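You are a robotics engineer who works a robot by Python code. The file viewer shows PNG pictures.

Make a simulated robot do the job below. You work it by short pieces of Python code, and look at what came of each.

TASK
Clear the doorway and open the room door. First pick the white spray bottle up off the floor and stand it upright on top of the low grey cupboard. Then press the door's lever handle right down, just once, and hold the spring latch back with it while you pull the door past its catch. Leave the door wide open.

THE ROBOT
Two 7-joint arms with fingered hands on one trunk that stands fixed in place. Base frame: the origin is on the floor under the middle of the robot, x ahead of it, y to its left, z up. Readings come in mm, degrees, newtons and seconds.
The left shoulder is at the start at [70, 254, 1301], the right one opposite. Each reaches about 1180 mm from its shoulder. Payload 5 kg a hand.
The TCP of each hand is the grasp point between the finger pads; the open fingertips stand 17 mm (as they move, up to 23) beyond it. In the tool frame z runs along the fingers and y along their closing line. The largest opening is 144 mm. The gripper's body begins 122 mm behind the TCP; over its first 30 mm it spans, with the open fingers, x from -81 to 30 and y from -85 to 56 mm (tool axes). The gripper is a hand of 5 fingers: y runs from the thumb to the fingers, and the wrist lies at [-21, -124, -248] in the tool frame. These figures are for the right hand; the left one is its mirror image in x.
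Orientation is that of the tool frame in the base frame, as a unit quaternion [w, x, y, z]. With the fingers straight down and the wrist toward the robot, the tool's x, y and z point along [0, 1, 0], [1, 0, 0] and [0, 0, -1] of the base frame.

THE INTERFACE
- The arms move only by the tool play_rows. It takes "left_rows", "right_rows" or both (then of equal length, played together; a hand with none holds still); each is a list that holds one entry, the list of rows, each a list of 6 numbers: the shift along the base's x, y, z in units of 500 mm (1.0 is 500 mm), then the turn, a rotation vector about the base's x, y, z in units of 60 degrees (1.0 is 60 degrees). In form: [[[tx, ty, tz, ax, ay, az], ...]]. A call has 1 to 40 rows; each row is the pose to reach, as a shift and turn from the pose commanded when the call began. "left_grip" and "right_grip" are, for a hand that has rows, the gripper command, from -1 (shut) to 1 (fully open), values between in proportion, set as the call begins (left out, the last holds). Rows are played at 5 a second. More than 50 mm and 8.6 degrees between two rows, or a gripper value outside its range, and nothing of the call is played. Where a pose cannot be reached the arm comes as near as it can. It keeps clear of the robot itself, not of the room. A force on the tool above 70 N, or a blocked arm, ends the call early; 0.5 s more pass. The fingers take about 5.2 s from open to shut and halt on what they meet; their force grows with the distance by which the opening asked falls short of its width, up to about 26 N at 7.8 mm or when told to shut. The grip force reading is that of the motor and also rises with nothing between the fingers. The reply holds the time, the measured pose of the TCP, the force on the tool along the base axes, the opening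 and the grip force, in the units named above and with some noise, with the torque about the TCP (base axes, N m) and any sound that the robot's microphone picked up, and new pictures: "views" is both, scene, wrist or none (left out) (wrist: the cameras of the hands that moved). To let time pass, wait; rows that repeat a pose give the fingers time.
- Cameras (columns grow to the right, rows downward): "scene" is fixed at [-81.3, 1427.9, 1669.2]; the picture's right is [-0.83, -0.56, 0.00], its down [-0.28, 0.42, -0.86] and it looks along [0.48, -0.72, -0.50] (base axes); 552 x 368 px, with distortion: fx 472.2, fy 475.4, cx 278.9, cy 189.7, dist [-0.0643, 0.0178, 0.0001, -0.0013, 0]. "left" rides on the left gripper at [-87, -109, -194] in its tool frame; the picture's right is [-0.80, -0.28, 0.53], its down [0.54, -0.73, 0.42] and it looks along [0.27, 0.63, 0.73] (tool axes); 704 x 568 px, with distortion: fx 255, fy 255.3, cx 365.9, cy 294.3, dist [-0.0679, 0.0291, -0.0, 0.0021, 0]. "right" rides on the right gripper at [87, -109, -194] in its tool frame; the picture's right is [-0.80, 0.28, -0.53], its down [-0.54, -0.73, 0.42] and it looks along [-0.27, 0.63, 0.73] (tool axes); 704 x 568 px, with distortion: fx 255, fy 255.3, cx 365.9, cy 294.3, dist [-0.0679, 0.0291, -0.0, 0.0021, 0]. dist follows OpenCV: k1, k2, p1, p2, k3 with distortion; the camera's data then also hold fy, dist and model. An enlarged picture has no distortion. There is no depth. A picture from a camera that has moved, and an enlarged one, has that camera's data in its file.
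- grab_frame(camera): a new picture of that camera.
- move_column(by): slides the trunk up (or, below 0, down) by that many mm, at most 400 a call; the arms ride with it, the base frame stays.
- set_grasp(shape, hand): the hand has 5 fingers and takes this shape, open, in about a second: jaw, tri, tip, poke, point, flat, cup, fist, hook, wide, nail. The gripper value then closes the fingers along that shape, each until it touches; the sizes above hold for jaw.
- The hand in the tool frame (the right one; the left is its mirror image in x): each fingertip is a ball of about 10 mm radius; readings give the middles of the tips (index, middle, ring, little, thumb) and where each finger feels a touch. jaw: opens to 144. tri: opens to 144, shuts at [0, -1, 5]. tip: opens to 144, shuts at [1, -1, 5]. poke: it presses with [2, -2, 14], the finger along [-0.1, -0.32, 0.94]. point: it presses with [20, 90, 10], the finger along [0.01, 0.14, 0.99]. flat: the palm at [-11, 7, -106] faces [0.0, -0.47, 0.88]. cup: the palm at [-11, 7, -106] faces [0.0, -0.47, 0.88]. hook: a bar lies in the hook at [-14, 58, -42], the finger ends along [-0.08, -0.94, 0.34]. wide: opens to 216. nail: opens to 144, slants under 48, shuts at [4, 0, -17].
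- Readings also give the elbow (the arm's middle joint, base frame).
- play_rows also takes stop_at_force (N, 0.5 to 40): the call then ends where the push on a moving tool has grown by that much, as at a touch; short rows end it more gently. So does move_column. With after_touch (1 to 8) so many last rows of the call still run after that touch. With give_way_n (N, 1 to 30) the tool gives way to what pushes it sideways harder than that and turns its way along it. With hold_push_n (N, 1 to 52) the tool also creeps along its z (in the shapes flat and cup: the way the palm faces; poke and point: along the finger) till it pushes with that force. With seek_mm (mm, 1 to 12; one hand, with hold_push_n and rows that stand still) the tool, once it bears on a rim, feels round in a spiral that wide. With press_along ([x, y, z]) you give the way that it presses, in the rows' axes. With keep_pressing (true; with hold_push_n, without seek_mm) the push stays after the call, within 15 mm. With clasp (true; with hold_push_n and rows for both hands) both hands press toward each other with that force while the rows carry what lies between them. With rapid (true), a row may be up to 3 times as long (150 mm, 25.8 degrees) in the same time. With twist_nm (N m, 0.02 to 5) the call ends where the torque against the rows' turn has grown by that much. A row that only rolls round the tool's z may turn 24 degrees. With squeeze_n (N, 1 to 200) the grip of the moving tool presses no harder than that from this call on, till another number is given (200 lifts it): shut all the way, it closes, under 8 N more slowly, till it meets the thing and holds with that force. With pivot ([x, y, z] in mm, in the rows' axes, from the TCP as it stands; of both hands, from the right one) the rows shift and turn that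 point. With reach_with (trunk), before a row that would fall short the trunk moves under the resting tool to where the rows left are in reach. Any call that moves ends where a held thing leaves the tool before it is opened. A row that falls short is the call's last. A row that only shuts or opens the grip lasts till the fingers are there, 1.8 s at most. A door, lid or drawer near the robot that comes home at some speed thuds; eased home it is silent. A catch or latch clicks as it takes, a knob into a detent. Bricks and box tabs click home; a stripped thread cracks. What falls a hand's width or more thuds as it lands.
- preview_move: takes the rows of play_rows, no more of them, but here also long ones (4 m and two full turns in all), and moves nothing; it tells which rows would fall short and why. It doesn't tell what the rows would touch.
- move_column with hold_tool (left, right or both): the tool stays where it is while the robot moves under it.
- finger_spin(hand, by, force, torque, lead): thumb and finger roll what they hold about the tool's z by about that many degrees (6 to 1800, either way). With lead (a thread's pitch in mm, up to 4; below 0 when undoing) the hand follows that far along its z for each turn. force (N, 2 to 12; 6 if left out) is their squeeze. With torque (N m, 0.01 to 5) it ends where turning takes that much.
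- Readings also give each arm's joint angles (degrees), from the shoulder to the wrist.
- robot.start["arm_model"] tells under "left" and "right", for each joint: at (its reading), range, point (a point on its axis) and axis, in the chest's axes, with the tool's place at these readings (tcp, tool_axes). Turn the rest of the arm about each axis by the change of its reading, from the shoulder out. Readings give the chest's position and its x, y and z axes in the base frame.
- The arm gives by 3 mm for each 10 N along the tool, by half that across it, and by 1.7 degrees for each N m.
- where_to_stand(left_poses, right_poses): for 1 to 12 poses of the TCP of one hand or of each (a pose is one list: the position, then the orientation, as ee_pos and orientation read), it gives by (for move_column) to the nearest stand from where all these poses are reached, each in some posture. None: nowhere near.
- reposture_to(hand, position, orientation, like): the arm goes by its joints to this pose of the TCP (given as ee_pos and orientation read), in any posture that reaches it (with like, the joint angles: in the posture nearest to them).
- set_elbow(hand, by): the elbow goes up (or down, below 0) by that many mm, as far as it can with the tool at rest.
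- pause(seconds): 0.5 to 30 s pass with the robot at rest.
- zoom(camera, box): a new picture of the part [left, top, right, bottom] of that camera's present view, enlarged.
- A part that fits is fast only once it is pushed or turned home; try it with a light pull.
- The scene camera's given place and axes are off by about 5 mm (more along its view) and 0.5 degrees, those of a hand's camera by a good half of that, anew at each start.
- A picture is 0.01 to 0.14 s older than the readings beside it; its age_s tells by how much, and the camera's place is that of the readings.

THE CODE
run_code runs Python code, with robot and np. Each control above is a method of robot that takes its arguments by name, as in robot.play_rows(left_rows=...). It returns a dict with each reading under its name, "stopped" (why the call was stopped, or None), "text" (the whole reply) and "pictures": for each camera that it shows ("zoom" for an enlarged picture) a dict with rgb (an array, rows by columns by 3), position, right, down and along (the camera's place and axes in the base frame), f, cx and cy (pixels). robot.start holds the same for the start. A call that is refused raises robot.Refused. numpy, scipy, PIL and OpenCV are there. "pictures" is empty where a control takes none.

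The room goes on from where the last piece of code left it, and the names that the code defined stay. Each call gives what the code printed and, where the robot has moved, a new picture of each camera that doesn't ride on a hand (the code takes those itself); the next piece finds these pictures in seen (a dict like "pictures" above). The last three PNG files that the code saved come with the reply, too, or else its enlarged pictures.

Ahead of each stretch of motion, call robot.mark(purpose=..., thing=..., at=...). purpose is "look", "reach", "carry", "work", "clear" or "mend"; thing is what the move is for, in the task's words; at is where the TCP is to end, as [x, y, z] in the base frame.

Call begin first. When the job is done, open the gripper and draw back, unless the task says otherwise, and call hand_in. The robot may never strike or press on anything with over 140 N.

Request:
begin()

```text
The code runs in /workdir/runs/start0.
time_s: 0.0
left_ee_pos: [465.0, 573.1, 1138.7]
left_orientation: [0.0, 0.706, 0.708, 0.0]
left_ft_force: [0.1, -0.4, -0.7]
left_ft_torque: [0.02, 0.0, -0.01]
left_opening: 143.4
left_finger_force: 0.1
left_shape: jaw
left_fingertips: [[-9.3, 81.2, 4.8], [16.0, 82.3, 6.2], [38.8, 82.6, 0.9], [61.3, 79.8, -26.2], [-0.1, -82.6, 2.9]]
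left_joint angles: [-14.8, 59.4, 52.5, 131.1, 73.7, -99.3, 15.3]
left_elbow: [37.9, 670.4, 1088.2]
right_ee_pos: [801.4, 43.7, 1201.3]
right_orientation: [0.0, 0.707, 0.707, -0.001]
right_ft_force: [0.3, -0.1, -0.5]
right_ft_torque: [-0.03, 0.01, 0.01]
right_opening: 143.8
right_finger_force: 0.0
right_shape: jaw
right_fingertips: [[9.1, 80.6, 4.7], [-15.5, 82.0, 5.7], [-39.4, 83.5, 0.6], [-61.2, 80.3, -26.1], [0.2, -82.9, 3.0]]
right_joint angles: [65.5, -1.0, -34.1, 92.0, 16.4, -115.5, 38.4]
right_elbow: [509.3, -225.4, 1134.3]
trunk travel left (down, up): [-398.0, 542.0]
chest position: [6.6, 3.9, 1300.0]
chest axes: [[1.0, 0.0004, -0.0046], [-0.0004, 1.0, -0.0029], [0.0046, 0.0029, 1.0]]
at 0 s; pictures: scene
```

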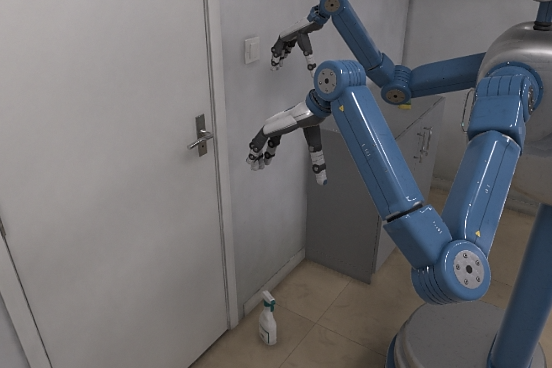

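```python
from PIL import Image
import json
print(robot.start.keys())
print(robot.start['arm_model'])
pics={}
for c in ['scene','left','right']:
    r=robot.grab_frame(camera=c)
    p=r['pictures'][c]; pics[c]=p
    print(c,{k:v for k,v in p.items() if k!='rgb'})
    im=Image.fromarray(p['rgb']); im=im.resize((im.width*2,im.height*2),Image.LANCZOS); im.save(f'{c}0.png')
```

```text
dict_keys(['stopped', 'text', 'time_s', 'left_ee_pos', 'left_orientation', 'left_ft_force', 'left_ft_torque', 'left_opening', 'left_finger_force', 'left_shape', 'left_fingertips', 'left_joint angles', 'left_elbow', 'right_ee_pos', 'right_orientation', 'right_ft_force', 'right_ft_torque', 'right_opening', 'right_finger_force', 'right_shape', 'right_fingertips', 'right_joint angles', 'right_elbow', 'trunk travel left (down, up)', 'chest position', 'chest axes', 'pictures', 'arm_model'])
{'left': {'at': [-14.79, 59.41, 52.49, 131.06, 73.69, -99.31, 15.27], 'range': [[-66.0, 170.0], [-23.0, 147.0], [-147.0, 147.0], [2.0, 144.0], [-164.0, 164.0], [-115.0, 115.0], [-172.0, 172.0]], 'point': [[64.0, 167.9, 1.2], [64.0, 250.0, 1.5], [46.1, 371.0, -67.4], [31.0, 667.6, -210.0], [136.1, 663.4, -113.7], [329.2, 586.1, 93.8], [362.7, 586.3, 50.1]], 'axis': [[0.0, -1.0, -0.0029], [0.968, 0.0007, -0.2508], [0.1276, -0.8622, 0.4902], [0.6364, -0.3079, -0.7072], [-0.6574, 0.2631, -0.7061], [-0.2085, -0.964, -0.1651], [-0.6082, -0.0044, 0.7938]], 'slides': [False, False, False, False, False, False, False], 'tcp': [455.5, 566.1, -153.6], 'tool_axes': [[-0.0006, 1.0, 0.005], [1.0, 0.0005, 0.008], [0.008, 0.0051, -1.0]]}, 'right': {'at': [65.54, -0.97, -34.12, 92.01, 16.44, -115.52, 38.44], 'range': [[-66.0, 170.0], [-23.0, 147.0], [-147.0, 147.0], [2.0, 144.0], [-164.0, 164.0], [-115.0, 115.0], [-172.0, 172.0]],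 'point': [[64.0, -175.5, 0.2], [64.0, -257.5, 0.0], [192.1, -254.9, -57.5], [502.5, -229.4, -165.1], [576.2, -151.0, -71.5], [663.9, 12.9, 156.1], [697.3, 13.1, 112.4]], 'axis': [[0.0, -1.0, -0.0029], [-0.4099, 0.0026, -0.9121], [0.912, 0.0181, -0.4098], [0.2427, -0.8292, 0.5035], [0.2985, 0.5577, 0.7745], [0.4939, -0.7847, 0.3746], [0.6083, 0.004, -0.7937]], 'slides': [False, False, False, False, False, False, False], 'tcp': [790.2, 35.4, -91.0], 'tool_axes': [[-0.0006, 1.0, 0.0046], [1.0, 0.0006, 0.0082], [0.0081, 0.0046, -1.0]]}}
scene {'position': array([ -81.3, 1427.9, 1669.2]), 'right': array([-0.8299, -0.5579,  0.    ]), 'down': array([-0.2801,  0.4167, -0.8648]), 'along': array([ 0.4825, -0.7178, -0.502 ]), 'f': 472.2, 'cx': 278.9, 'cy': 189.7, 'fy': 475.4, 'dist': array([-0.0643,  0.0178,  0.0001, -0.0013,  0.    ]), 'model': 'radial', 'age_s': 0.027}
left {'position': array([ 356.2,  486.2, 1331.9]), 'right': array([-0.2828, -0.7968, -0.5341]), 'down': array([-0.7268,  0.5413, -0.4228]), 'along': array([ 0.626 ,  0.2687, -0.7321]), 'f': 255.0, 'cx': 365.9, 'cy': 294.3, 'fy': 255.3, 'dist': array([-0.0679,  0.0291, -0.    ,  0.0021,  0.    ]), 'model': 'radial', 'age_s': 0.026}
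right {'position': array([ 691.2,  129.5, 1396.2]), 'right': array([ 0.2845, -0.7961,  0.5342]), 'down': array([-0.7264, -0.5426, -0.4219]), 'along': array([ 0.6257, -0.2679, -0.7327]), 'f': 255.0, 'cx': 365.9, 'cy': 294.3, 'fy': 255.3, 'dist': array([-0.0679,  0.0291, -0.    ,  0.0021,  0.    ]), 'model': 'radial', 'age_s': 0.026}
at 0 s; pictures: scene0.png, left0.png, right0.png
```

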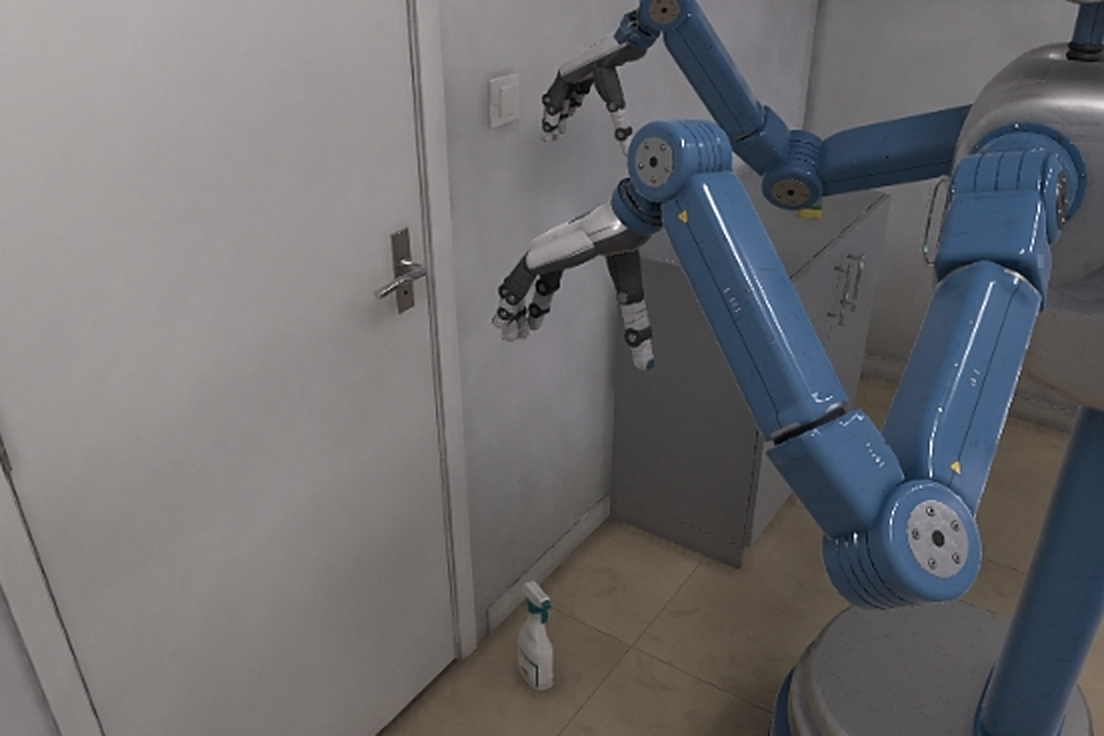

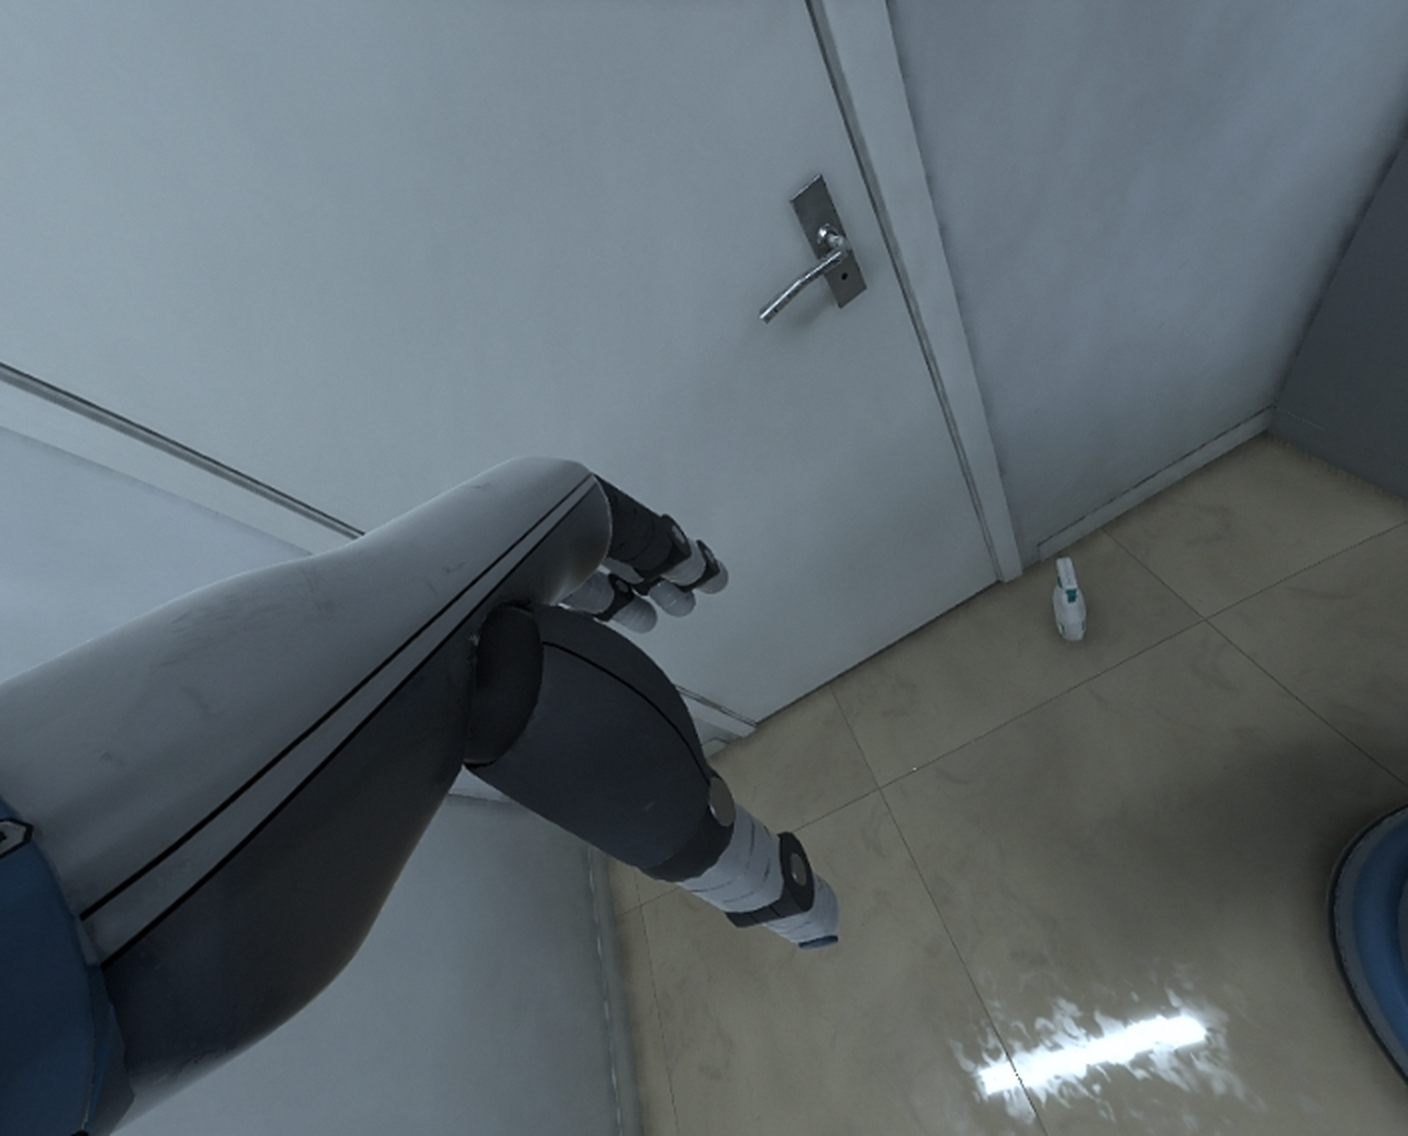

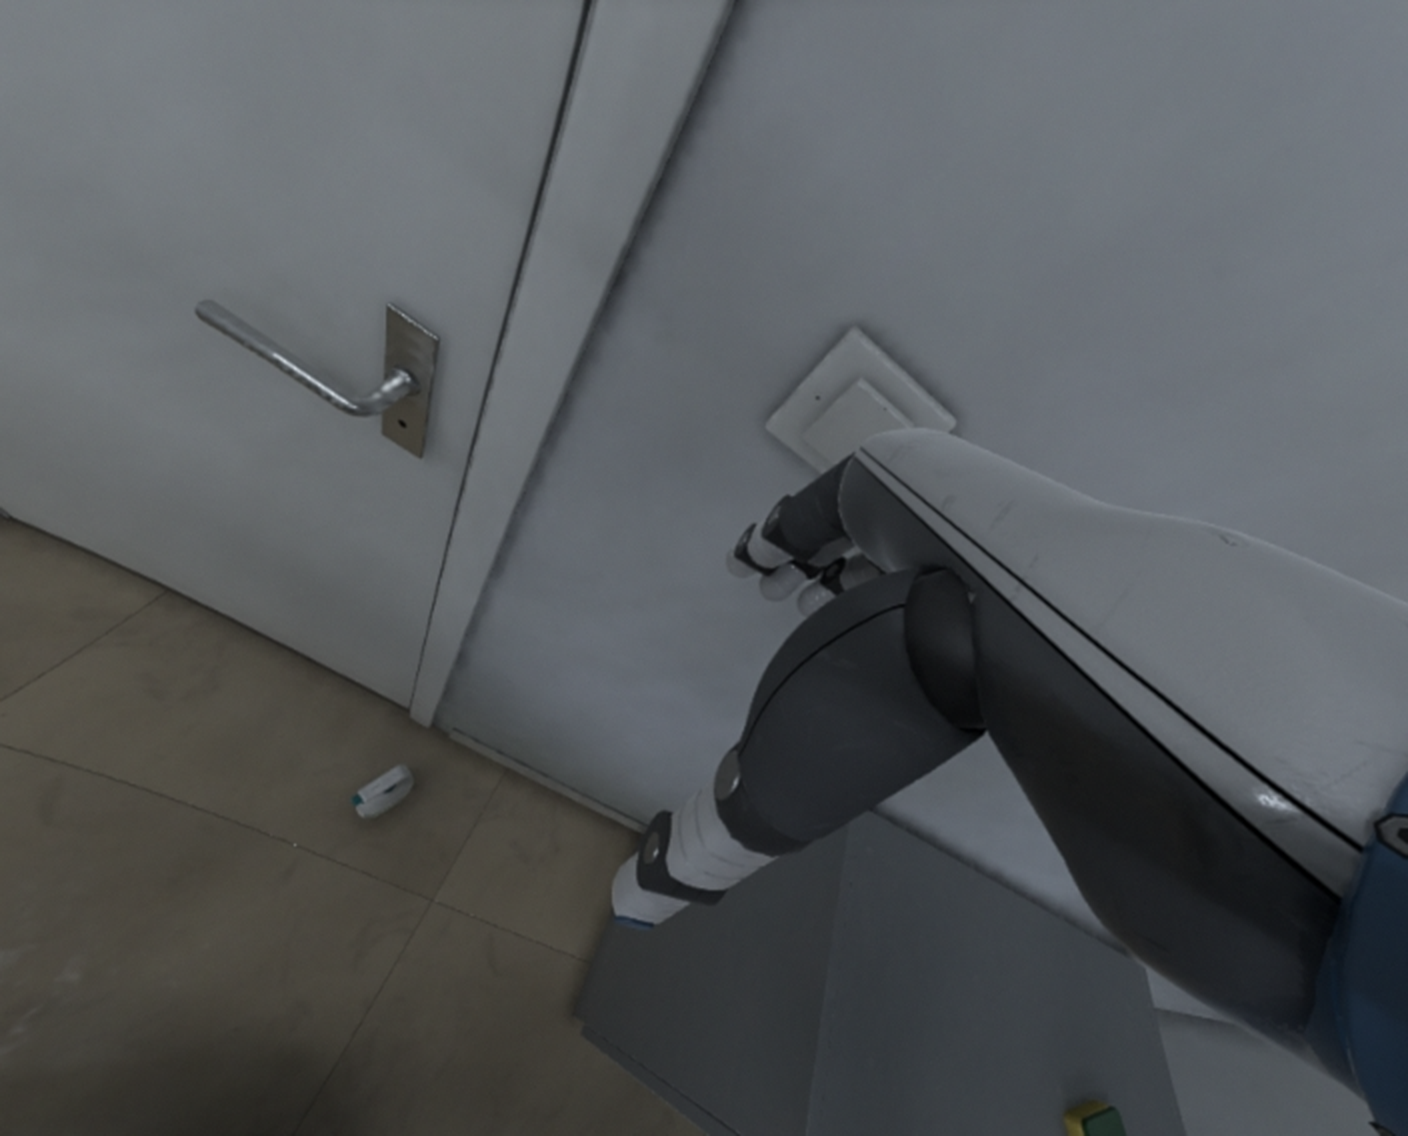

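```python
import cv2
from scipy.spatial.transform import Rotation as Rot
np.set_printoptions(precision=3,suppress=True)
def ray(p,u,v):
    fx=p['f']; fy=p.get('fy',fx)
    K=np.array([[fx,0,p['cx']],[0,fy,p['cy']],[0,0,1.]])
    d=np.array(p['dist'],float) if p.get('dist') is not None else np.zeros(5)
    xy=cv2.undistortPointsIter(np.array([[[u,v]]],float),K,d,None,None,(3,100,1e-9))[0,0]
    r=xy[0]*np.array(p['right'])+xy[1]*np.array(p['down'])+np.array(p['along'])
    return np.array(p['position'],float), r/np.linalg.norm(r)
def proj(p,X):
    X=np.atleast_2d(np.array(X,float))-p['position']
    c=np.stack([X@p['right'],X@p['down'],X@p['along']],1)
    fx=p['f']; fy=p.get('fy',fx)
    K=np.array([[fx,0,p['cx']],[0,fy,p['cy']],[0,0,1.]])
    d=np.array(p['dist'],float) if p.get('dist') is not None else np.zeros(5)
    return cv2.projectPoints(c,np.zeros(3),np.zeros(3),K,d)[0][:,0]
def tri(*obs):
    A=np.zeros((3,3));b=np.zeros(3);rs=[]
    for p,u,v in obs:
        o,d=ray(p,u,v); M=np.eye(3)-np.outer(d,d); A+=M;b+=M@o; rs.append((o,M))
    X=np.linalg.solve(A,b)
    return X,[round(float(np.linalg.norm(M@(X-o))),1) for o,M in rs]
def hit(p,u,v,axis,val):
    o,d=ray(p,u,v); return o+d*(val-o[axis])/d[axis]
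def zoom(c,box,name=None):
    r=robot.zoom(camera=c,box=box); p=r['pictures']['zoom']
    if name: Image.fromarray(p['rgb']).save(name)
    return p
S,L,R=pics['scene'],pics['left'],pics['right']
zs=zoom('scene',[232,284,302,354],'a.png')
zl=zoom('left',[505,270,565,330],'b.png')
zr=zoom('right',[162,366,222,426],'c.png')
for z in (zs,zl,zr): print(z['rgb'].shape,{k:v for k,v in z.items() if k!='rgb'})
```

```text
(372, 552, 3) {'position': array([ -81.3, 1427.9, 1669.2]), 'right': array([-0.83 , -0.558,  0.   ]), 'down': array([-0.28 ,  0.417, -0.865]), 'along': array([ 0.482, -0.718, -0.502]), 'f': 2492.9, 'cx': 338.8, 'cy': -495.9, 'age_s': 0.027}
(570, 704, 3) {'position': array([ 356.2,  486.2, 1331.9]), 'right': array([-0.283, -0.797, -0.534]), 'down': array([-0.727,  0.541, -0.423]), 'along': array([ 0.626,  0.269, -0.732]), 'f': 2352.4, 'cx': -1243.2, 'cy': 230.5, 'age_s': 0.026}
(570, 704, 3) {'position': array([ 691.2,  129.5, 1396.2]), 'right': array([ 0.284, -0.796,  0.534]), 'down': array([-0.726, -0.543, -0.422]), 'along': array([ 0.626, -0.268, -0.733]), 'f': 2276.4, 'cx': 1964.9, 'cy': -656.3, 'age_s': 0.026}
at 0 s; pictures: a.png, b.png, c.png
```

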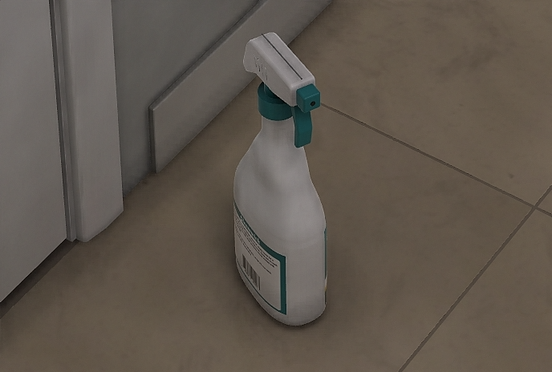

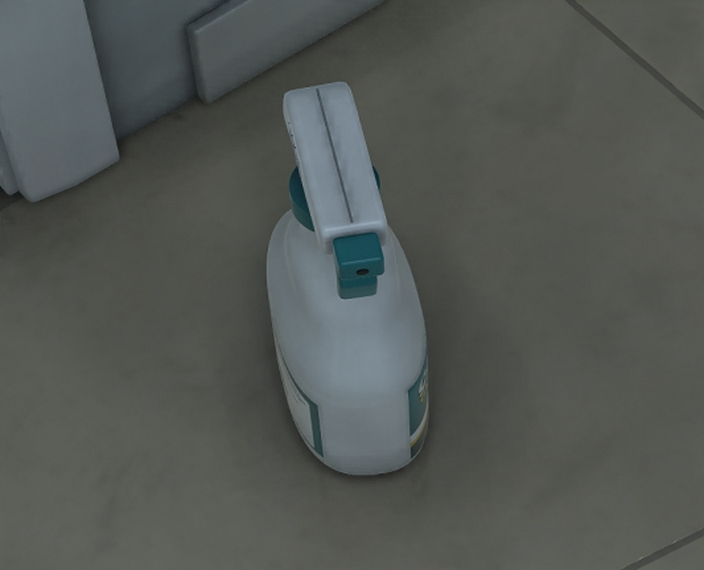

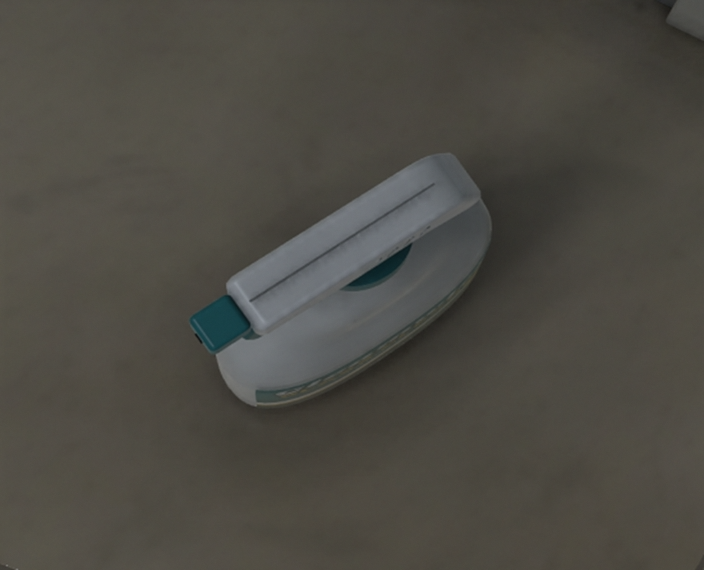

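```python
print('nozzle hole',tri((zs,312.5,103),(zl,362,271.5),(zr,198,339)))
print('seam front',tri((zs,301.5,79.5),(zl,353,222),(zr,251,300)))
print('seam back',tri((zs,263.5,35),(zl,317.5,89),(zr,434,184)))
print('nozzle hole LR',tri((zl,362,271.5),(zr,198,339)))
print('seam front',tri((zl,353,222),(zr,251,300)))
print('seam back',tri((zl,317.5,89),(zr,434,184)))
print('floor cross',tri((S,317,323.5),(L,1205/2,620/2),(R,434/2,902/2)))
print('base front',hit(zs,300,325,2,0),hit(zl,368,475,2,0))
for uv in [(232,392),(488,212),(390,350),(257,405),(492,240)]:
    print([hit(zr,*uv,2,h) for h in (0,100)])
bs,bl,br=zs,zl,zr
hs=zoom('scene',[175,105,235,165],'a.png')
hl=zoom('left',[365,80,455,170],'b.png')
hr=zoom('right',[85,130,235,240],'c.png')
```

```text
nozzle hole (array([760.538, 225.367, 268.465]), [7.0, 5.0, 4.6])
seam front (array([776.668, 217.607, 278.947]), [7.3, 4.6, 5.1])
seam back (array([834.974, 189.829, 275.889]), [8.4, 5.3, 5.4])
nozzle hole LR (array([766.381, 226.549, 253.831]), [0.4, 0.4])
seam front (array([782.851, 218.735, 264.368]), [0.1, 0.1])
seam back (array([842.626, 190.805, 260.942]), [0.2, 0.2])
floor cross (array([675.782,  -4.752,   1.755]), [10.5, 9.4, 4.5])
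base front [774.078 214.573   0.   ] [772.341 228.673   0.   ]
[array([769.312, 221.896,   0.   ]), array([763.718, 215.278, 100.   ])]
[array([875.878, 176.369,   0.   ]), array([862.651, 173.012, 100.   ])]
[array([807.943, 176.097,   0.   ]), array([799.582, 172.759, 100.   ])]
[array([768.441, 209.707,   0.   ]), array([762.909, 203.962, 100.   ])]
[array([865.784, 167.152,   0.   ]), array([853.28 , 164.455, 100.   ])]
at 0 s; pictures: a.png, b.png, c.png
```

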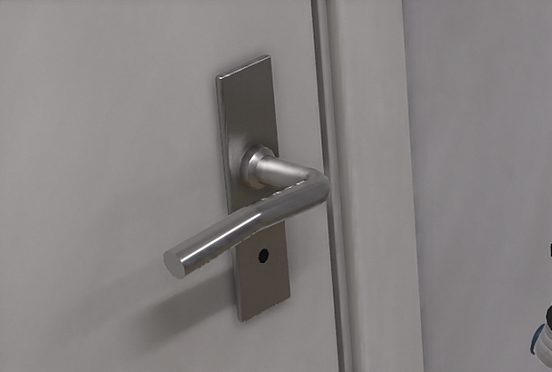

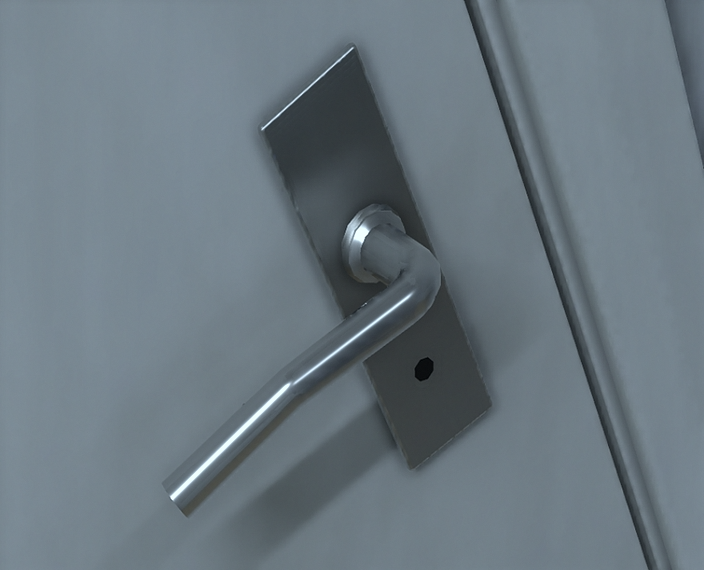

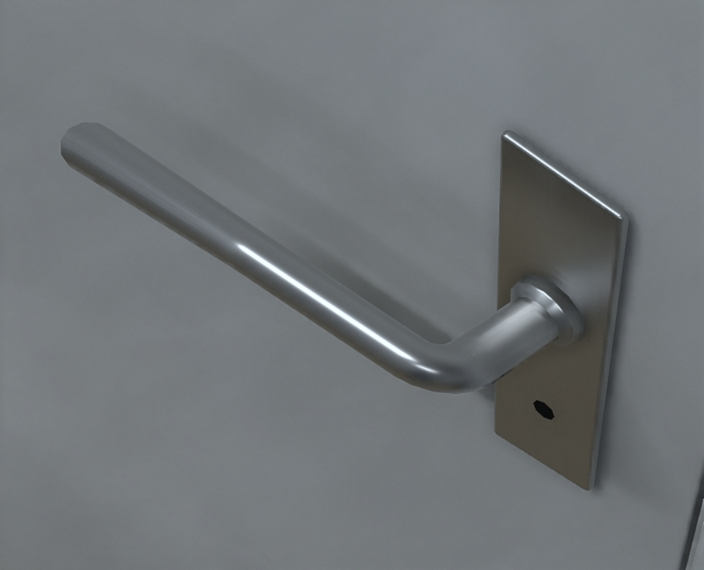

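```python
def T(name,*o):
    a=tri(*o); print(name,a, 'LR',tri(*o[-2:]) if len(o)>2 else ''); return a[0]
T('keyhole',(hs,264,256),(hl,424,369),(hr,543.5,410))
T('plate TL',(hs,221,77),(hl,263,130),(hr,504,135))
T('plate TR',(hs,270,56),(hl,355,46),(hr,623,217))
T('plate BR',(hs,290,296),(hl,492,405),(hr,589,490))
T('plate BL',(hs,243,322),(hl,412,471),(hr,496,432))
T('tip',(hs,174,264),(hl,176,500),(hr,82,143))
T('kink',(hs,254,219),(hl,291,387),(hr,240,244))
T('neck base',(hs,260,168),(hl,380,249),(hr,536,316))
T('door corner bottom',(S,456/2,659/2),(L,1000/2,581/2),(R,410/2,709/2))
print('door bottom L',[hit(L,u/2,v/2,2,0) for u,v in [(756,723),(830,683),(1000,581)]])
print('door bottom R',[hit(R,u/2,v/2,2,0) for u,v in [(10,516),(166,590),(410,709)]])
print('cup',hit(S,611/2,516/2,2,0),hit(S,740/2,568/2,2,0),hit(L,1268/2,431/2,2,0),hit(R,582/2,1033/2,2,0))
cs=zoom('scene',[290,70,470,200],'a.png')
cr=zoom('right',[370,380,630,568],'b.png')
cs2=zoom('scene',[0,180,150,368],'c.png')
```

```text
keyhole (array([987.377, 327.485, 970.027]), [6.4, 4.5, 6.4]) LR (array([997.765, 330.249, 963.611]), [2.2, 2.2])
plate TL (array([ 988.502,  346.235, 1083.063]), [5.7, 5.0, 6.5]) LR (array([ 998.95 ,  349.436, 1078.198]), [2.9, 2.9])
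plate TR (array([ 988.998,  306.887, 1082.865]), [6.2, 4.9, 6.9]) LR (array([1000.015,  309.494, 1077.925]), [3.0, 3.0])
plate BR (array([989.248, 307.507, 936.242]), [6.5, 4.7, 6.6]) LR (array([1000.057,  310.022,  928.784]), [2.2, 2.2])
plate BL (array([988.952, 347.478, 936.005]), [6.3, 4.6, 6.6]) LR (array([999.532, 350.612, 928.746]), [2.3, 2.3])
tip (array([ 940.286,  441.653, 1021.816]), [5.2, 3.5, 6.4]) LR (array([ 947.702,  445.205, 1017.99 ]), [3.2, 3.2])
kink (array([ 933.406,  387.764, 1030.119]), [6.3, 3.1, 7.6]) LR (array([ 940.8  ,  390.585, 1027.142]), [3.9, 3.9])
neck base (array([ 982.098,  327.959, 1024.409]), [4.8, 4.2, 5.9]) LR (array([ 990.644,  330.343, 1019.401]), [3.0, 3.0])
door corner bottom (array([992.169, 267.288,  15.612]), [7.2, 5.3, 7.3]) LR (array([1004.278,  269.03 ,  -11.687]), [2.0, 2.0])
door bottom L [array([1000.304, 1059.197,    0.   ]), array([992.426, 799.977,   0.   ]), array([997.079, 269.663,   0.   ])]
door bottom R [array([ 999.554, 1060.383,    0.   ]), array([992.877, 805.678,   0.   ]), array([1003.128,  269.242,    0.   ])]
cup [ 972.104 -408.861    0.   ] [ 576.007 -410.871    0.   ] [ 979.844 -385.       0.   ] [ 560.497 -431.974    0.   ]
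at 0 s; pictures: a.png, b.png, c.png
```

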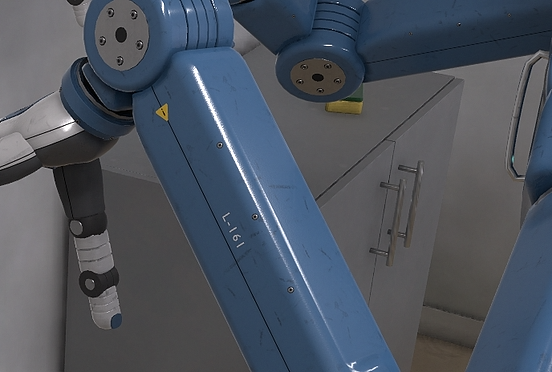

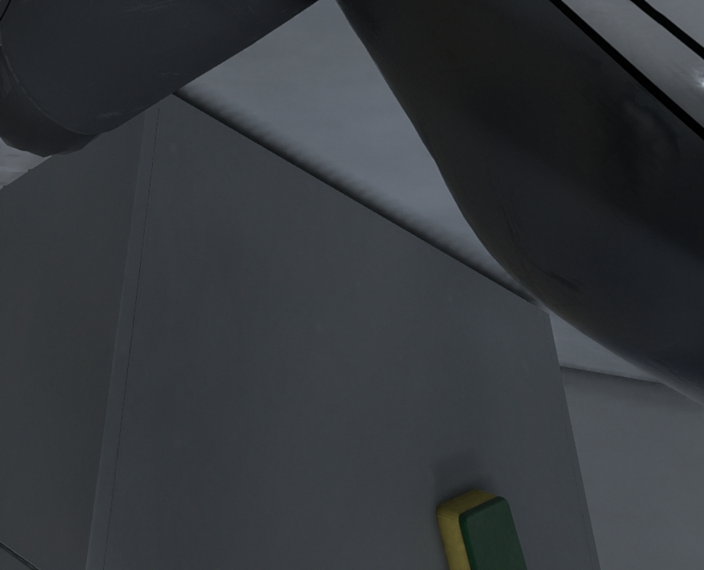

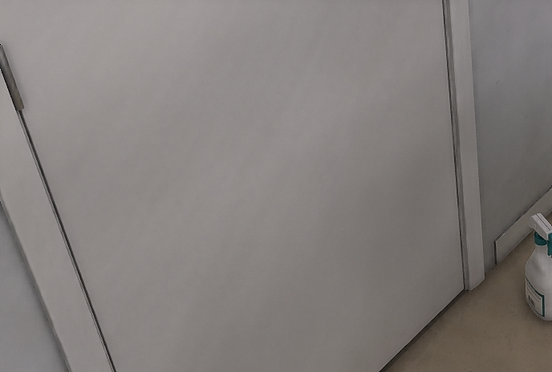

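```python
print('top near edge R',hit(cr,147,105,1,-415),hit(cr,86,570,1,-415))
print('top near edge S',hit(cs,105,169,1,-410),hit(cs,160,183,1,-410))
print('front edge S',hit(cs,455,78,0,576),hit(cs,316,198,0,576))
fs=zoom('scene',[290,245,400,335],'a.png')
fl=zoom('left',[540,200,704,330],'b.png')
fr=zoom('right',[190,400,340,530],'c.png')
```

```text
top near edge R [ 970.226 -415.     776.357] [ 598.074 -415.     778.924]
top near edge S [ 912.061 -410.     797.445] [ 809.349 -410.     796.924]
front edge S [  576.    -1225.44    786.739] [ 576.    -496.569  796.249]
at 0 s; pictures: a.png, b.png, c.png
```

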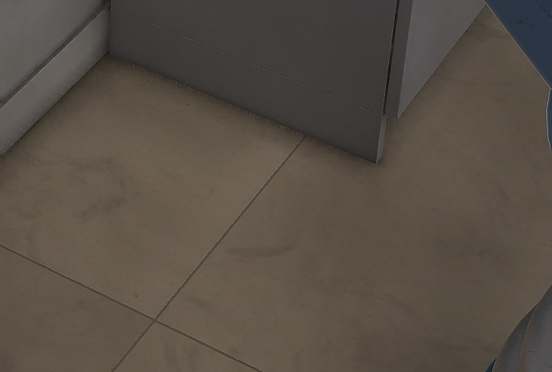

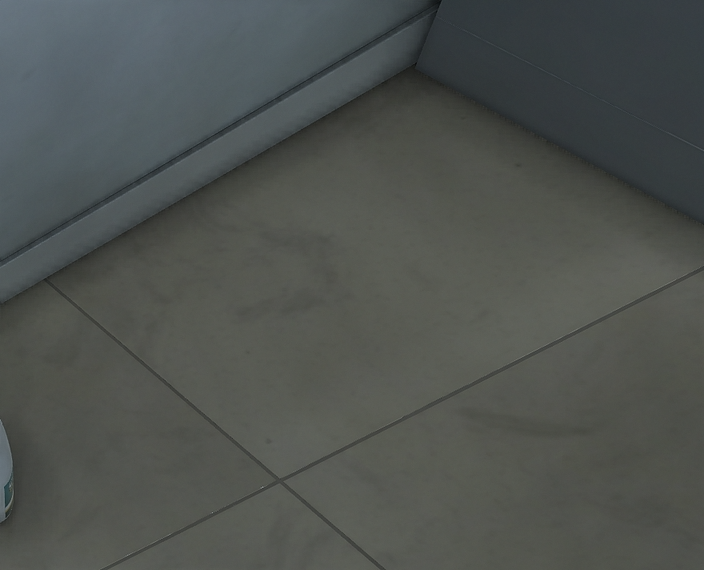

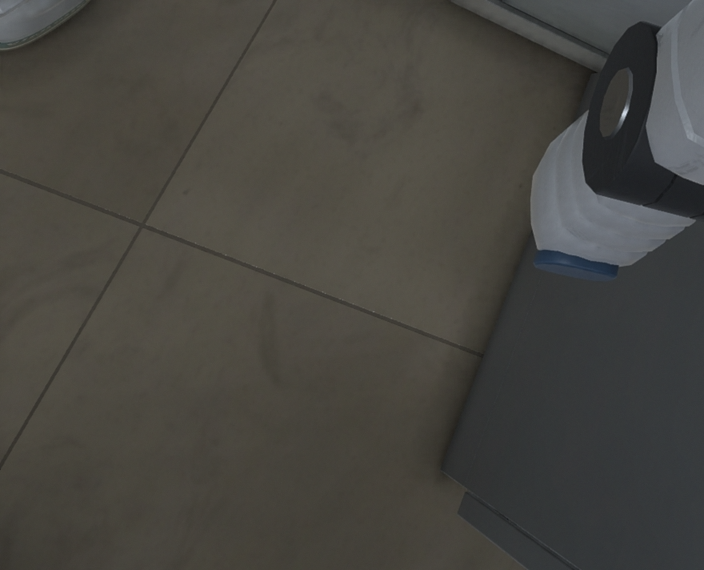

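```python
from scipy.optimize import least_squares
for z in (S,bs,hs,cs,cs2,fs): z['cam']='S'
for z in (L,bl,hl,fl): z['cam']='L'
for z in (R,br,hr,cr,fr): z['cam']='R'
OBS={
'nozzle':([(bs,312.5,103),(bl,362,271.5),(br,198,339)],None),
'seamf':([(bs,301.5,79.5),(bl,353,222),(br,251,300)],None),
'seamb':([(bs,263.5,35),(bl,317.5,89),(br,434,184)],None),
'key':([(hs,264,256),(hl,424,369),(hr,543.5,410)],None),
'TL':([(hs,221,77),(hl,263,130),(hr,504,135)],None),
'TR':([(hs,270,56),(hl,355,46),(hr,623,217)],None),
'BR':([(hs,290,296),(hl,492,405),(hr,589,490)],None),
'BL':([(hs,243,322),(hl,412,471),(hr,496,432)],None),
'cross':([(fs,154.5,320),(fl,280,480.5),(fr,142.5,225)],0),
'cupback':([(fs,108,54),(fl,415,67),(fr,592,71)],0),
'cupfront':([(fs,377,164),(fr,442,468)],0),
'cupjoint':([(fs,305,135.5),(fr,483,355)],0),
'dot':([(fs,137,296),(fl,269,440),(fr,188,192)],0),
}
corr={c:np.zeros(6) for c in 'SLR'}
def cc(p,cor=None):
    c=(cor or corr)[p['cam']]
    M=np.stack([p['right'],p['down'],p['along']],1)
    M2=M@Rot.from_rotvec(np.radians(c[3:])).as_matrix()
    q=dict(p); q['position']=p['position']+M@c[:3]; q['right'],q['down'],q['along']=M2.T
    return q
def BA(OBS):
    names=list(OBS)
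    X0=np.concatenate([np.zeros(18)]+[tri(*OBS[n][0])[0] for n in names])
    def res(x):
        cor={c:x[6*i:6*i+6] for i,c in enumerate('SLR')}
        r=[cor['S']/np.array([4,4,7,.4,.4,.4]),cor['L']/np.array([2.2,2.2,3,.22,.22,.22]),cor['R']/np.array([2.2,2.2,3,.22,.22,.22])]
        for i,n in enumerate(names):
            X=x[18+3*i:21+3*i]
            for p,u,v in OBS[n][0]:
                r.append((proj(cc(p,cor),X)[0]-[u,v])/1.5)
            if OBS[n][1] is not None: r.append([(X[2]-OBS[n][1])/1.])
        return np.concatenate(r)
    s=least_squares(res,X0)
    print('cost',s.cost,len(s.fun))
    cov=np.linalg.inv(s.jac.T@s.jac); sd=np.sqrt(np.diag(cov))
    for i,c in enumerate('SLR'): corr[c]=s.x[6*i:6*i+6]; print(c,corr[c])
    P={}
    for i,n in enumerate(names): P[n]=s.x[18+3*i:21+3*i]; print(n,P[n],sd[18+3*i:21+3*i])
    return P
P=BA(OBS)
def T(name,*o):
    a=tri(*[(cc(p),u,v) for p,u,v in o]); print(name,a); return a[0]
def H(p,u,v,a,val): return hit(cc(p),u,v,a,val)
T('tip',(hs,174,264),(hl,176,500),(hr,82,143))
T('kink',(hs,254,219),(hl,291,387),(hr,234,252))
T('neck base',(hs,260,168),(hl,380,249),(hr,536,316))
T('door corner bottom',(S,456/2,659/2),(L,1000/2,581/2),(R,410/2,709/2))
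T('hinge bottom',(L,756/2,723/2),(R,10/2,516/2))
yc=P['cupjoint'][1]
print('top near edge R',H(cr,147,105,1,yc),H(cr,86,570,1,yc))
print('top near edge S',H(cs,105,169,1,yc),H(cs,160,183,1,yc))
```

```text
cost 6.330840757254045 97
S [-0.203 -0.481 -6.848 -0.038 -0.397 -0.185]
L [-1.455 -1.077 -1.379  0.111  0.106 -0.153]
R [-0.941  1.971  3.578  0.014  0.08   0.05 ]
nozzle [767.529 223.712 260.092] [3.316 3.275 2.263]
seamf [783.875 215.889 270.612] [3.306 3.264 2.287]
seamb [843.058 188.145 267.532] [3.365 3.315 2.426]
key [997.31  327.843 965.599] [2.921 2.388 2.519]
TL [ 998.605  347.252 1079.525] [2.949 2.365 2.361]
TR [ 999.159  307.427 1079.551] [3.03  2.301 2.413]
BR [999.231 307.603 931.447] [2.948 2.398 2.578]
BL [998.998 348.012 931.032] [2.894 2.44  2.534]
cross [684.216  -2.793   0.204] [3.931 4.035 0.96 ]
cupback [ 988.192 -392.32    -0.019] [4.537 5.017 0.981]
cupfront [ 587.158 -395.308   -0.139] [4.208 4.855 0.975]
cupjoint [ 685.585 -392.339    0.086] [4.24  4.874 0.975]
dot [721.886 -24.641  -0.028] [3.965 4.079 0.962]
tip (array([ 949.31 ,  443.29 , 1017.936]), [0.4, 0.8, 0.5])
kink (array([ 940.715,  388.998, 1026.402]), [1.3, 1.7, 0.9])
neck base (array([ 991.885,  328.507, 1020.584]), [1.4, 1.1, 0.8])
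door corner bottom (array([1002.738,  265.605,    1.891]), [1.0, 2.6, 1.7])
hinge bottom (array([1001.393, 1053.976,    2.553]), [0.1, 0.1])
top near edge R [ 958.352 -392.339  800.784] [ 602.856 -392.339  802.373]
top near edge S [ 920.765 -392.339  801.904] [ 817.918 -392.339  801.736]
at 0 s; pictures: none, as the robot has not moved
```

```python
def Z(c,box,name=None):
    p=zoom(c,box,name); p['cam']=c[0].upper(); return p
ax=(P['seamf']-P['seamb']); ax[2]=0; ax/=np.linalg.norm(ax); nb=np.array([ax[1],-ax[0],0]); print(ax,nb,np.degrees(np.arctan2(nb[1],nb[0])))
def hp(p,u,v,p0,n):
    o,d=ray(cc(p),u,v); return o+d*((p0-o)@n)/(d@n)
def bl_(X): d=X-P['seamb']; return np.array([d@ax,d@nb,X[2]])
for nm,uv,off in [('side top back',(250,40),12),('side back low',(244,66),12),('side low mid',(258,74),12),('side low2',(272,92),12),('side front low',(293,106),12),('side front top',(293,86),12),('collar L top',(258,89),14),('collar low',(270,120),14),('trigger tip',(299,147),0)]:
    print(nm,bl_(hp(bs,*uv,P['seamb']+nb*off,nb)))
for nm,uv,h in [('fl',(227,283),265),('fr',(257,333),258),('bl',(447,153),262),('br',(481,197),245),('collar',(385,283),228),('collar2',(343,289),228),('collar3',(411,247),228)]:
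    print(nm,bl_(H(br,*uv,2,h)))
for nm,uv,h in [('l',(285,96),265),('r',(348,85),265),('cl',(290,190),228),('cr',(380,178),228)]:
    print(nm,bl_(H(bl,*uv,2,h)))
for uv in [(222,375),(488,212),(390,350)]: print('body',bl_(H(br,*uv,2,100)))
print('sponge',H(cr,440,505,2,801),H(cr,490,490,2,801),H(cs,326,111,2,801),H(cs,361,114,2,801))
print('left wall',H(L,616/2,915/2,2,0),H(L,642/2,1130/2,2,0))
print('switch',H(R,855/2,325/2,0,1000),H(R,767/2,428/2,0,1000),H(R,957/2,424/2,0,1000))
print('base',H(L,1328/2,900/2,2,30),H(L,1400/2,805/2,2,30))
g1=Z('scene',[0,200,60,260],'a.png')
g2=Z('left',[330,330,400,390],'b.png')
g3=Z('left',[0,150,120,250],'c.png')
```

```text
[-0.905  0.424  0.   ] [0.424 0.905 0.   ] 64.88379632691287
side top back [  0.348  12.    267.745]
side back low [-11.451  12.    229.974]
side low mid [ 12.936  12.    240.726]
side low2 [ 36.452  12.    240.098]
side front low [ 71.28   12.    253.467]
side front top [ 71.717  12.    275.25 ]
collar L top [ 16.1    14.    227.775]
collar low [ 35.791  14.    209.758]
trigger tip [ 58.888  -0.    192.245]
fl [ 67.799  11.266 265.   ]
fr [ 68.95  -10.088 258.   ]
bl [ -9.689   8.234 262.   ]
br [-12.057 -12.491 245.   ]
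collar [ 27.461 -18.586 228.   ]
collar2 [ 39.103 -11.324 228.   ]
collar3 [ 14.134 -12.259 228.   ]
l [ -0.992  11.968 265.   ]
r [ -0.871 -10.937 265.   ]
cl [ 25.696  16.677 228.   ]
cr [ 26.882 -16.215 228.   ]
body [ 80.106  -1.812 100.   ]
body [-26.522  -6.616 100.   ]
body [ 30.345 -33.479 100.   ]
sponge [ 727.055 -868.42   801.   ] [ 758.248 -969.357  801.   ] [ 722.349 -860.822  801.   ] [ 663.469 -882.088  801.   ]
left wall [ 680.917 1701.367    0.   ] [ 207.846 1708.827    0.   ]
switch [1000.      76.973 1284.044] [1000.      74.573 1194.789] [1000.     -11.153 1282.259]
base [226.637 207.232  30.   ] [307.89   34.553  30.   ]
at 0 s; pictures: a.png, b.png, c.png
```

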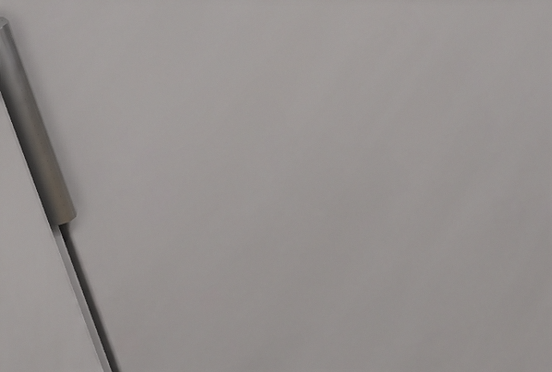

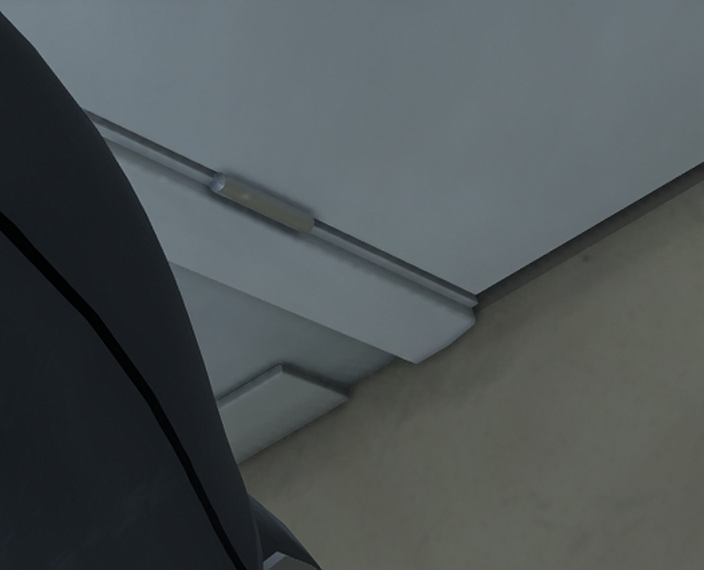

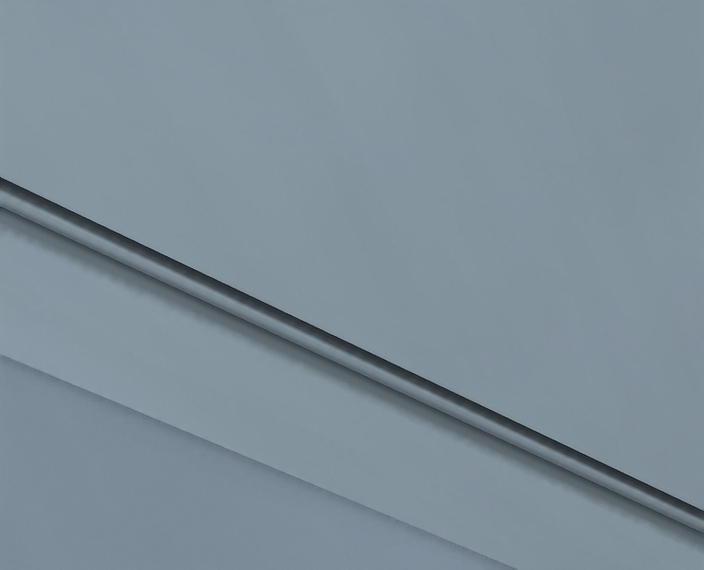

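```python
print('hinge',[H(g1,62,216,0,x) for x in (995,1000)],[H(g2,217,183,0,x) for x in (995,1000)],H(g2,477,294,0,1003))
AM=robot.start['arm_model']
def q2R(q): return Rot.from_quat([q[1],q[2],q[3],q[0]])
def R2q(r): q=r.as_quat(); return [float(q[3]),float(q[0]),float(q[1]),float(q[2])]
def rv(axis,deg): a=np.array(axis,float); return Rot.from_rotvec(a/np.linalg.norm(a)*np.radians(deg))
DOWN=Rot.from_matrix(np.array([[0,1,0],[1,0,0],[0,0,-1.]]).T)
last=robot.start
cmd={h:(np.array(last[h+'_ee_pos'],float),q2R(last[h+'_orientation'])) for h in ('left','right')}
def fk(h,q,chest=None,axes=None):
    m=AM[h]; pts=[np.array(p,float) for p in m['point']]; axs=[np.array(a,float) for a in m['axis']]
    Rm=np.eye(3); t=np.zeros(3); out=[]
    for i in range(7):
        out.append(Rm@pts[i]+t)
        r=rv(axs[i],q[i]-m['at'][i]).as_matrix()
        t=Rm@(pts[i]-r@pts[i])+t; Rm=Rm@r
    C=np.array(last['chest position'] if chest is None else chest,float); A=np.array(last['chest axes']).T
    return C+A@(Rm@np.array(m['tcp'])+t), Rot.from_matrix(A@Rm@np.array(m['tool_axes']).T), [C+A@o for o in out]
def ik(h,p,r,q0,chest=None,w=0.02):
    rg=np.array(AM[h]['range'])
    def f(q):
        a,b,_=fk(h,q,chest); return np.concatenate([a-p,np.degrees((b*r.inv()).as_rotvec())*4,(q-q0)*w])
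    s=least_squares(f,np.clip(q0,rg[:,0]+.01,rg[:,1]-.01),bounds=(rg[:,0],rg[:,1]))
    return s.x,np.linalg.norm(s.fun[:6])
print(fk('right',last['right_joint angles'])[0])
def torows(h,poses):
    p0,r0=cmd[h]
    return [[list(map(float,np.concatenate([(p-p0)/500,np.degrees((r*r0.inv()).as_rotvec())/60]))) for p,r in poses]]
neck=P['seamb']+26.5*ax
G=neck+6*ax; G[2]=256; RG=rv([0,0,1],64.9)*DOWN
print(G)
print(robot.where_to_stand(right_poses=[list(map(float,G))+R2q(RG)])['text'])
for dz in (-300,-350,-398):
    q,e=ik('right',G,RG,np.array(last['right_joint angles']),np.array(last['chest position'])+[0,0,dz]); print(dz,q,e)
print(robot.preview_move(right_rows=torows('right',[(G,RG)]))['text'])
```

```text
hinge [array([ 995.   , 1048.504, 1008.069]), array([1000.   , 1046.724, 1004.988])] [array([ 995.   , 1052.865,  294.252]), array([1000.   , 1057.301,  286.108])] [1003.    1052.783    1.074]
[ 796.398   39.526 1204.928]
[813.631 201.94  256.   ]
by: None
-300 [ 49.989 -19.802 -20.304   9.015  42.529 -34.807 -65.292] 19.51426307708878
-350 [ 51.039 -19.163 -22.886  14.274  40.809 -42.422 -58.897] 0.23016881779000167
-398 [ 45.586 -13.455 -33.72   35.145  40.996 -51.67  -45.213] 0.036344381509799066
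right hand would fall short: row 1 (row 1: the arm is stretched; short by 273.0 mm and 18.0 degrees; the last pose is in reach with the trunk moved by -350.0 mm; with reach_with the robot looks for a place from which the rows are in reach)
right fingertips at the last pose, as now bent (base frame): [[838.0, 276.0, 252.0], [861.0, 267.0, 251.0], [883.0, 258.0, 257.0], [901.0, 246.0, 283.0], [777.0, 124.0, 254.0]]
at 0 s; pictures: scene
```

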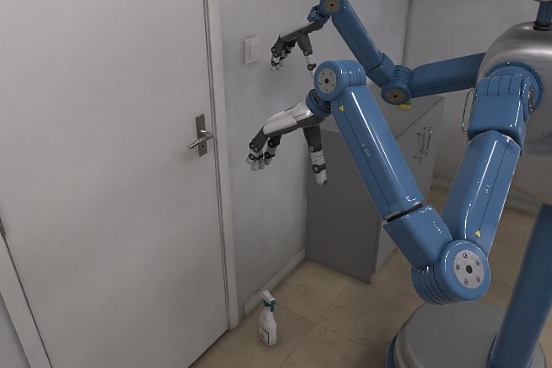

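```python
from scipy.spatial.transform import Slerp
from scipy.interpolate import PchipInterpolator, CubicSpline
def ease(n,ramp=3):
    v=np.minimum(np.minimum(np.arange(1,n+1),np.arange(n,0,-1)),ramp).astype(float); return np.cumsum(v)/v.sum()
def sample(f,mm=42,deg=7,ramp=3,N=400):
    ts=np.linspace(0,1,N); ps=[f(t) for t in ts]
    c=np.concatenate([[0],np.cumsum([max(np.linalg.norm(b[0]-a[0])/mm,np.degrees((b[1]*a[1].inv()).magnitude())/deg,1e-9) for a,b in zip(ps,ps[1:])])])
    n=1
    while np.max(np.diff(np.concatenate([[0],ease(n,ramp)])))*c[-1]>1: n+=1
    return [f(float(np.interp(s*c[-1],c,ts))) for s in ease(n,ramp)]
def bez(pts,t):
    pts=[np.array(p,float) for p in pts]
    while len(pts)>1: pts=[a*(1-t)+b*t for a,b in zip(pts,pts[1:])]
    return pts[0]
def path(h,ctrl,r1=None,t0=0,t1=1,**k):
    p0,r0=cmd[h]; r1=r0 if r1 is None else r1
    sl=Slerp([0,1],Rot.concatenate([r0,r1]))
    def f(t):
        u=np.clip((t-t0)/(t1-t0),0,1)
        if t0>0 or t1<1: u=u*u*(3-2*u)
        return bez([p0]+list(ctrl),t),sl(u)
    return sample(f,**k)
def play(h,poses,grip=None,show=True,resync=False,**k):
    global last
    a={h+'_rows':torows(h,poses)}
    if grip is not None: a[h+'_grip']=grip
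    r=robot.play_rows(**a,**k); last=r
    if r['stopped'] or resync: cmd[h]=(np.array(r[h+'_ee_pos'],float),q2R(r[h+'_orientation']))
    else: cmd[h]=poses[-1]
    if show: print(r['text'])
    for c,p in r['pictures'].items(): p['cam']=c[0].upper()
    return r
def column(by,**k):
    global last
    r=robot.move_column(by=by,**k); last=r
    for h in cmd:
        if k.get('hold_tool') not in (h,'both'): cmd[h]=(cmd[h][0]+[0,0,by],cmd[h][1])
    return r
def prev(h,poses): print(robot.preview_move(**{h+'_rows':torows(h,poses)})['text'])
def op(mm): return float(np.clip(mm/72-1,-1,1))
def save(p,name,s=1.5):
    im=Image.fromarray(p['rgb']); im.resize((int(im.width*s),int(im.height*s)),Image.LANCZOS).save(name)
pre=G+[0,0,70]
robot.mark(purpose='reach',thing='white spray bottle',at=list(map(float,G)))
r=column(-390); print(r['text'])
ps=path('right',[[806,150,600],pre+[0,0,120],pre],RG,t1=0.9)
print(len(ps)); prev('right',ps); prev('right',ps+[(G,RG)])
```

```text
time_s: 5.4
left_ee_pos: [466.3, 572.3, 748.5]
left_orientation: [0.0, 0.707, 0.707, -0.001]
left_ft_force: [-0.3, 0.3, 0.0]
left_ft_torque: [-0.04, 0.02, -0.03]
left_opening: 143.4
left_finger_force: 0.1
left_shape: jaw
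left_fingertips: [[-9.3, 81.2, 4.8], [16.0, 82.3, 6.2], [38.8, 82.6, 0.9], [61.3, 79.8, -26.2], [-0.1, -82.6, 2.9]]
left_joint angles: [-14.7, 59.6, 52.2, 130.8, 73.7, -99.2, 15.3]
left_elbow: [36.4, 668.4, 700.6]
right_ee_pos: [800.5, 42.8, 810.8]
right_orientation: [0.0, 0.707, 0.707, -0.001]
right_ft_force: [0.4, 0.4, 0.0]
right_ft_torque: [0.0, -0.02, 0.0]
right_opening: 143.8
right_finger_force: 0.0
right_shape: jaw
right_fingertips: [[9.1, 80.6, 4.7], [-15.5, 82.0, 5.7], [-39.4, 83.5, 0.6], [-61.2, 80.3, -26.1], [0.2, -82.9, 3.0]]
right_joint angles: [65.7, -1.1, -34.1, 91.6, 16.4, -115.4, 38.3]
right_elbow: [508.2, -224.0, 746.2]
trunk travel left (down, up): [-8.0, 932.0]
chest position: [4.2, 2.3, 910.9]
chest axes: [[1.0, 0.0, -0.0045], [0.0, 1.0, -0.0028], [0.0045, 0.0028, 1.0]]
16
every row is in reach
right fingertips at the last pose, as now bent (base frame): [[838.0, 276.0, 322.0], [861.0, 267.0, 321.0], [883.0, 258.0, 327.0], [901.0, 246.0, 353.0], [777.0, 124.0, 324.0]]
every row is in reach
right fingertips at the last pose, as now bent (base frame): [[838.0, 276.0, 252.0], [861.0, 267.0, 251.0], [883.0, 258.0, 257.0], [901.0, 246.0, 283.0], [777.0, 124.0, 254.0]]
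at 5 s; pictures: scene
```

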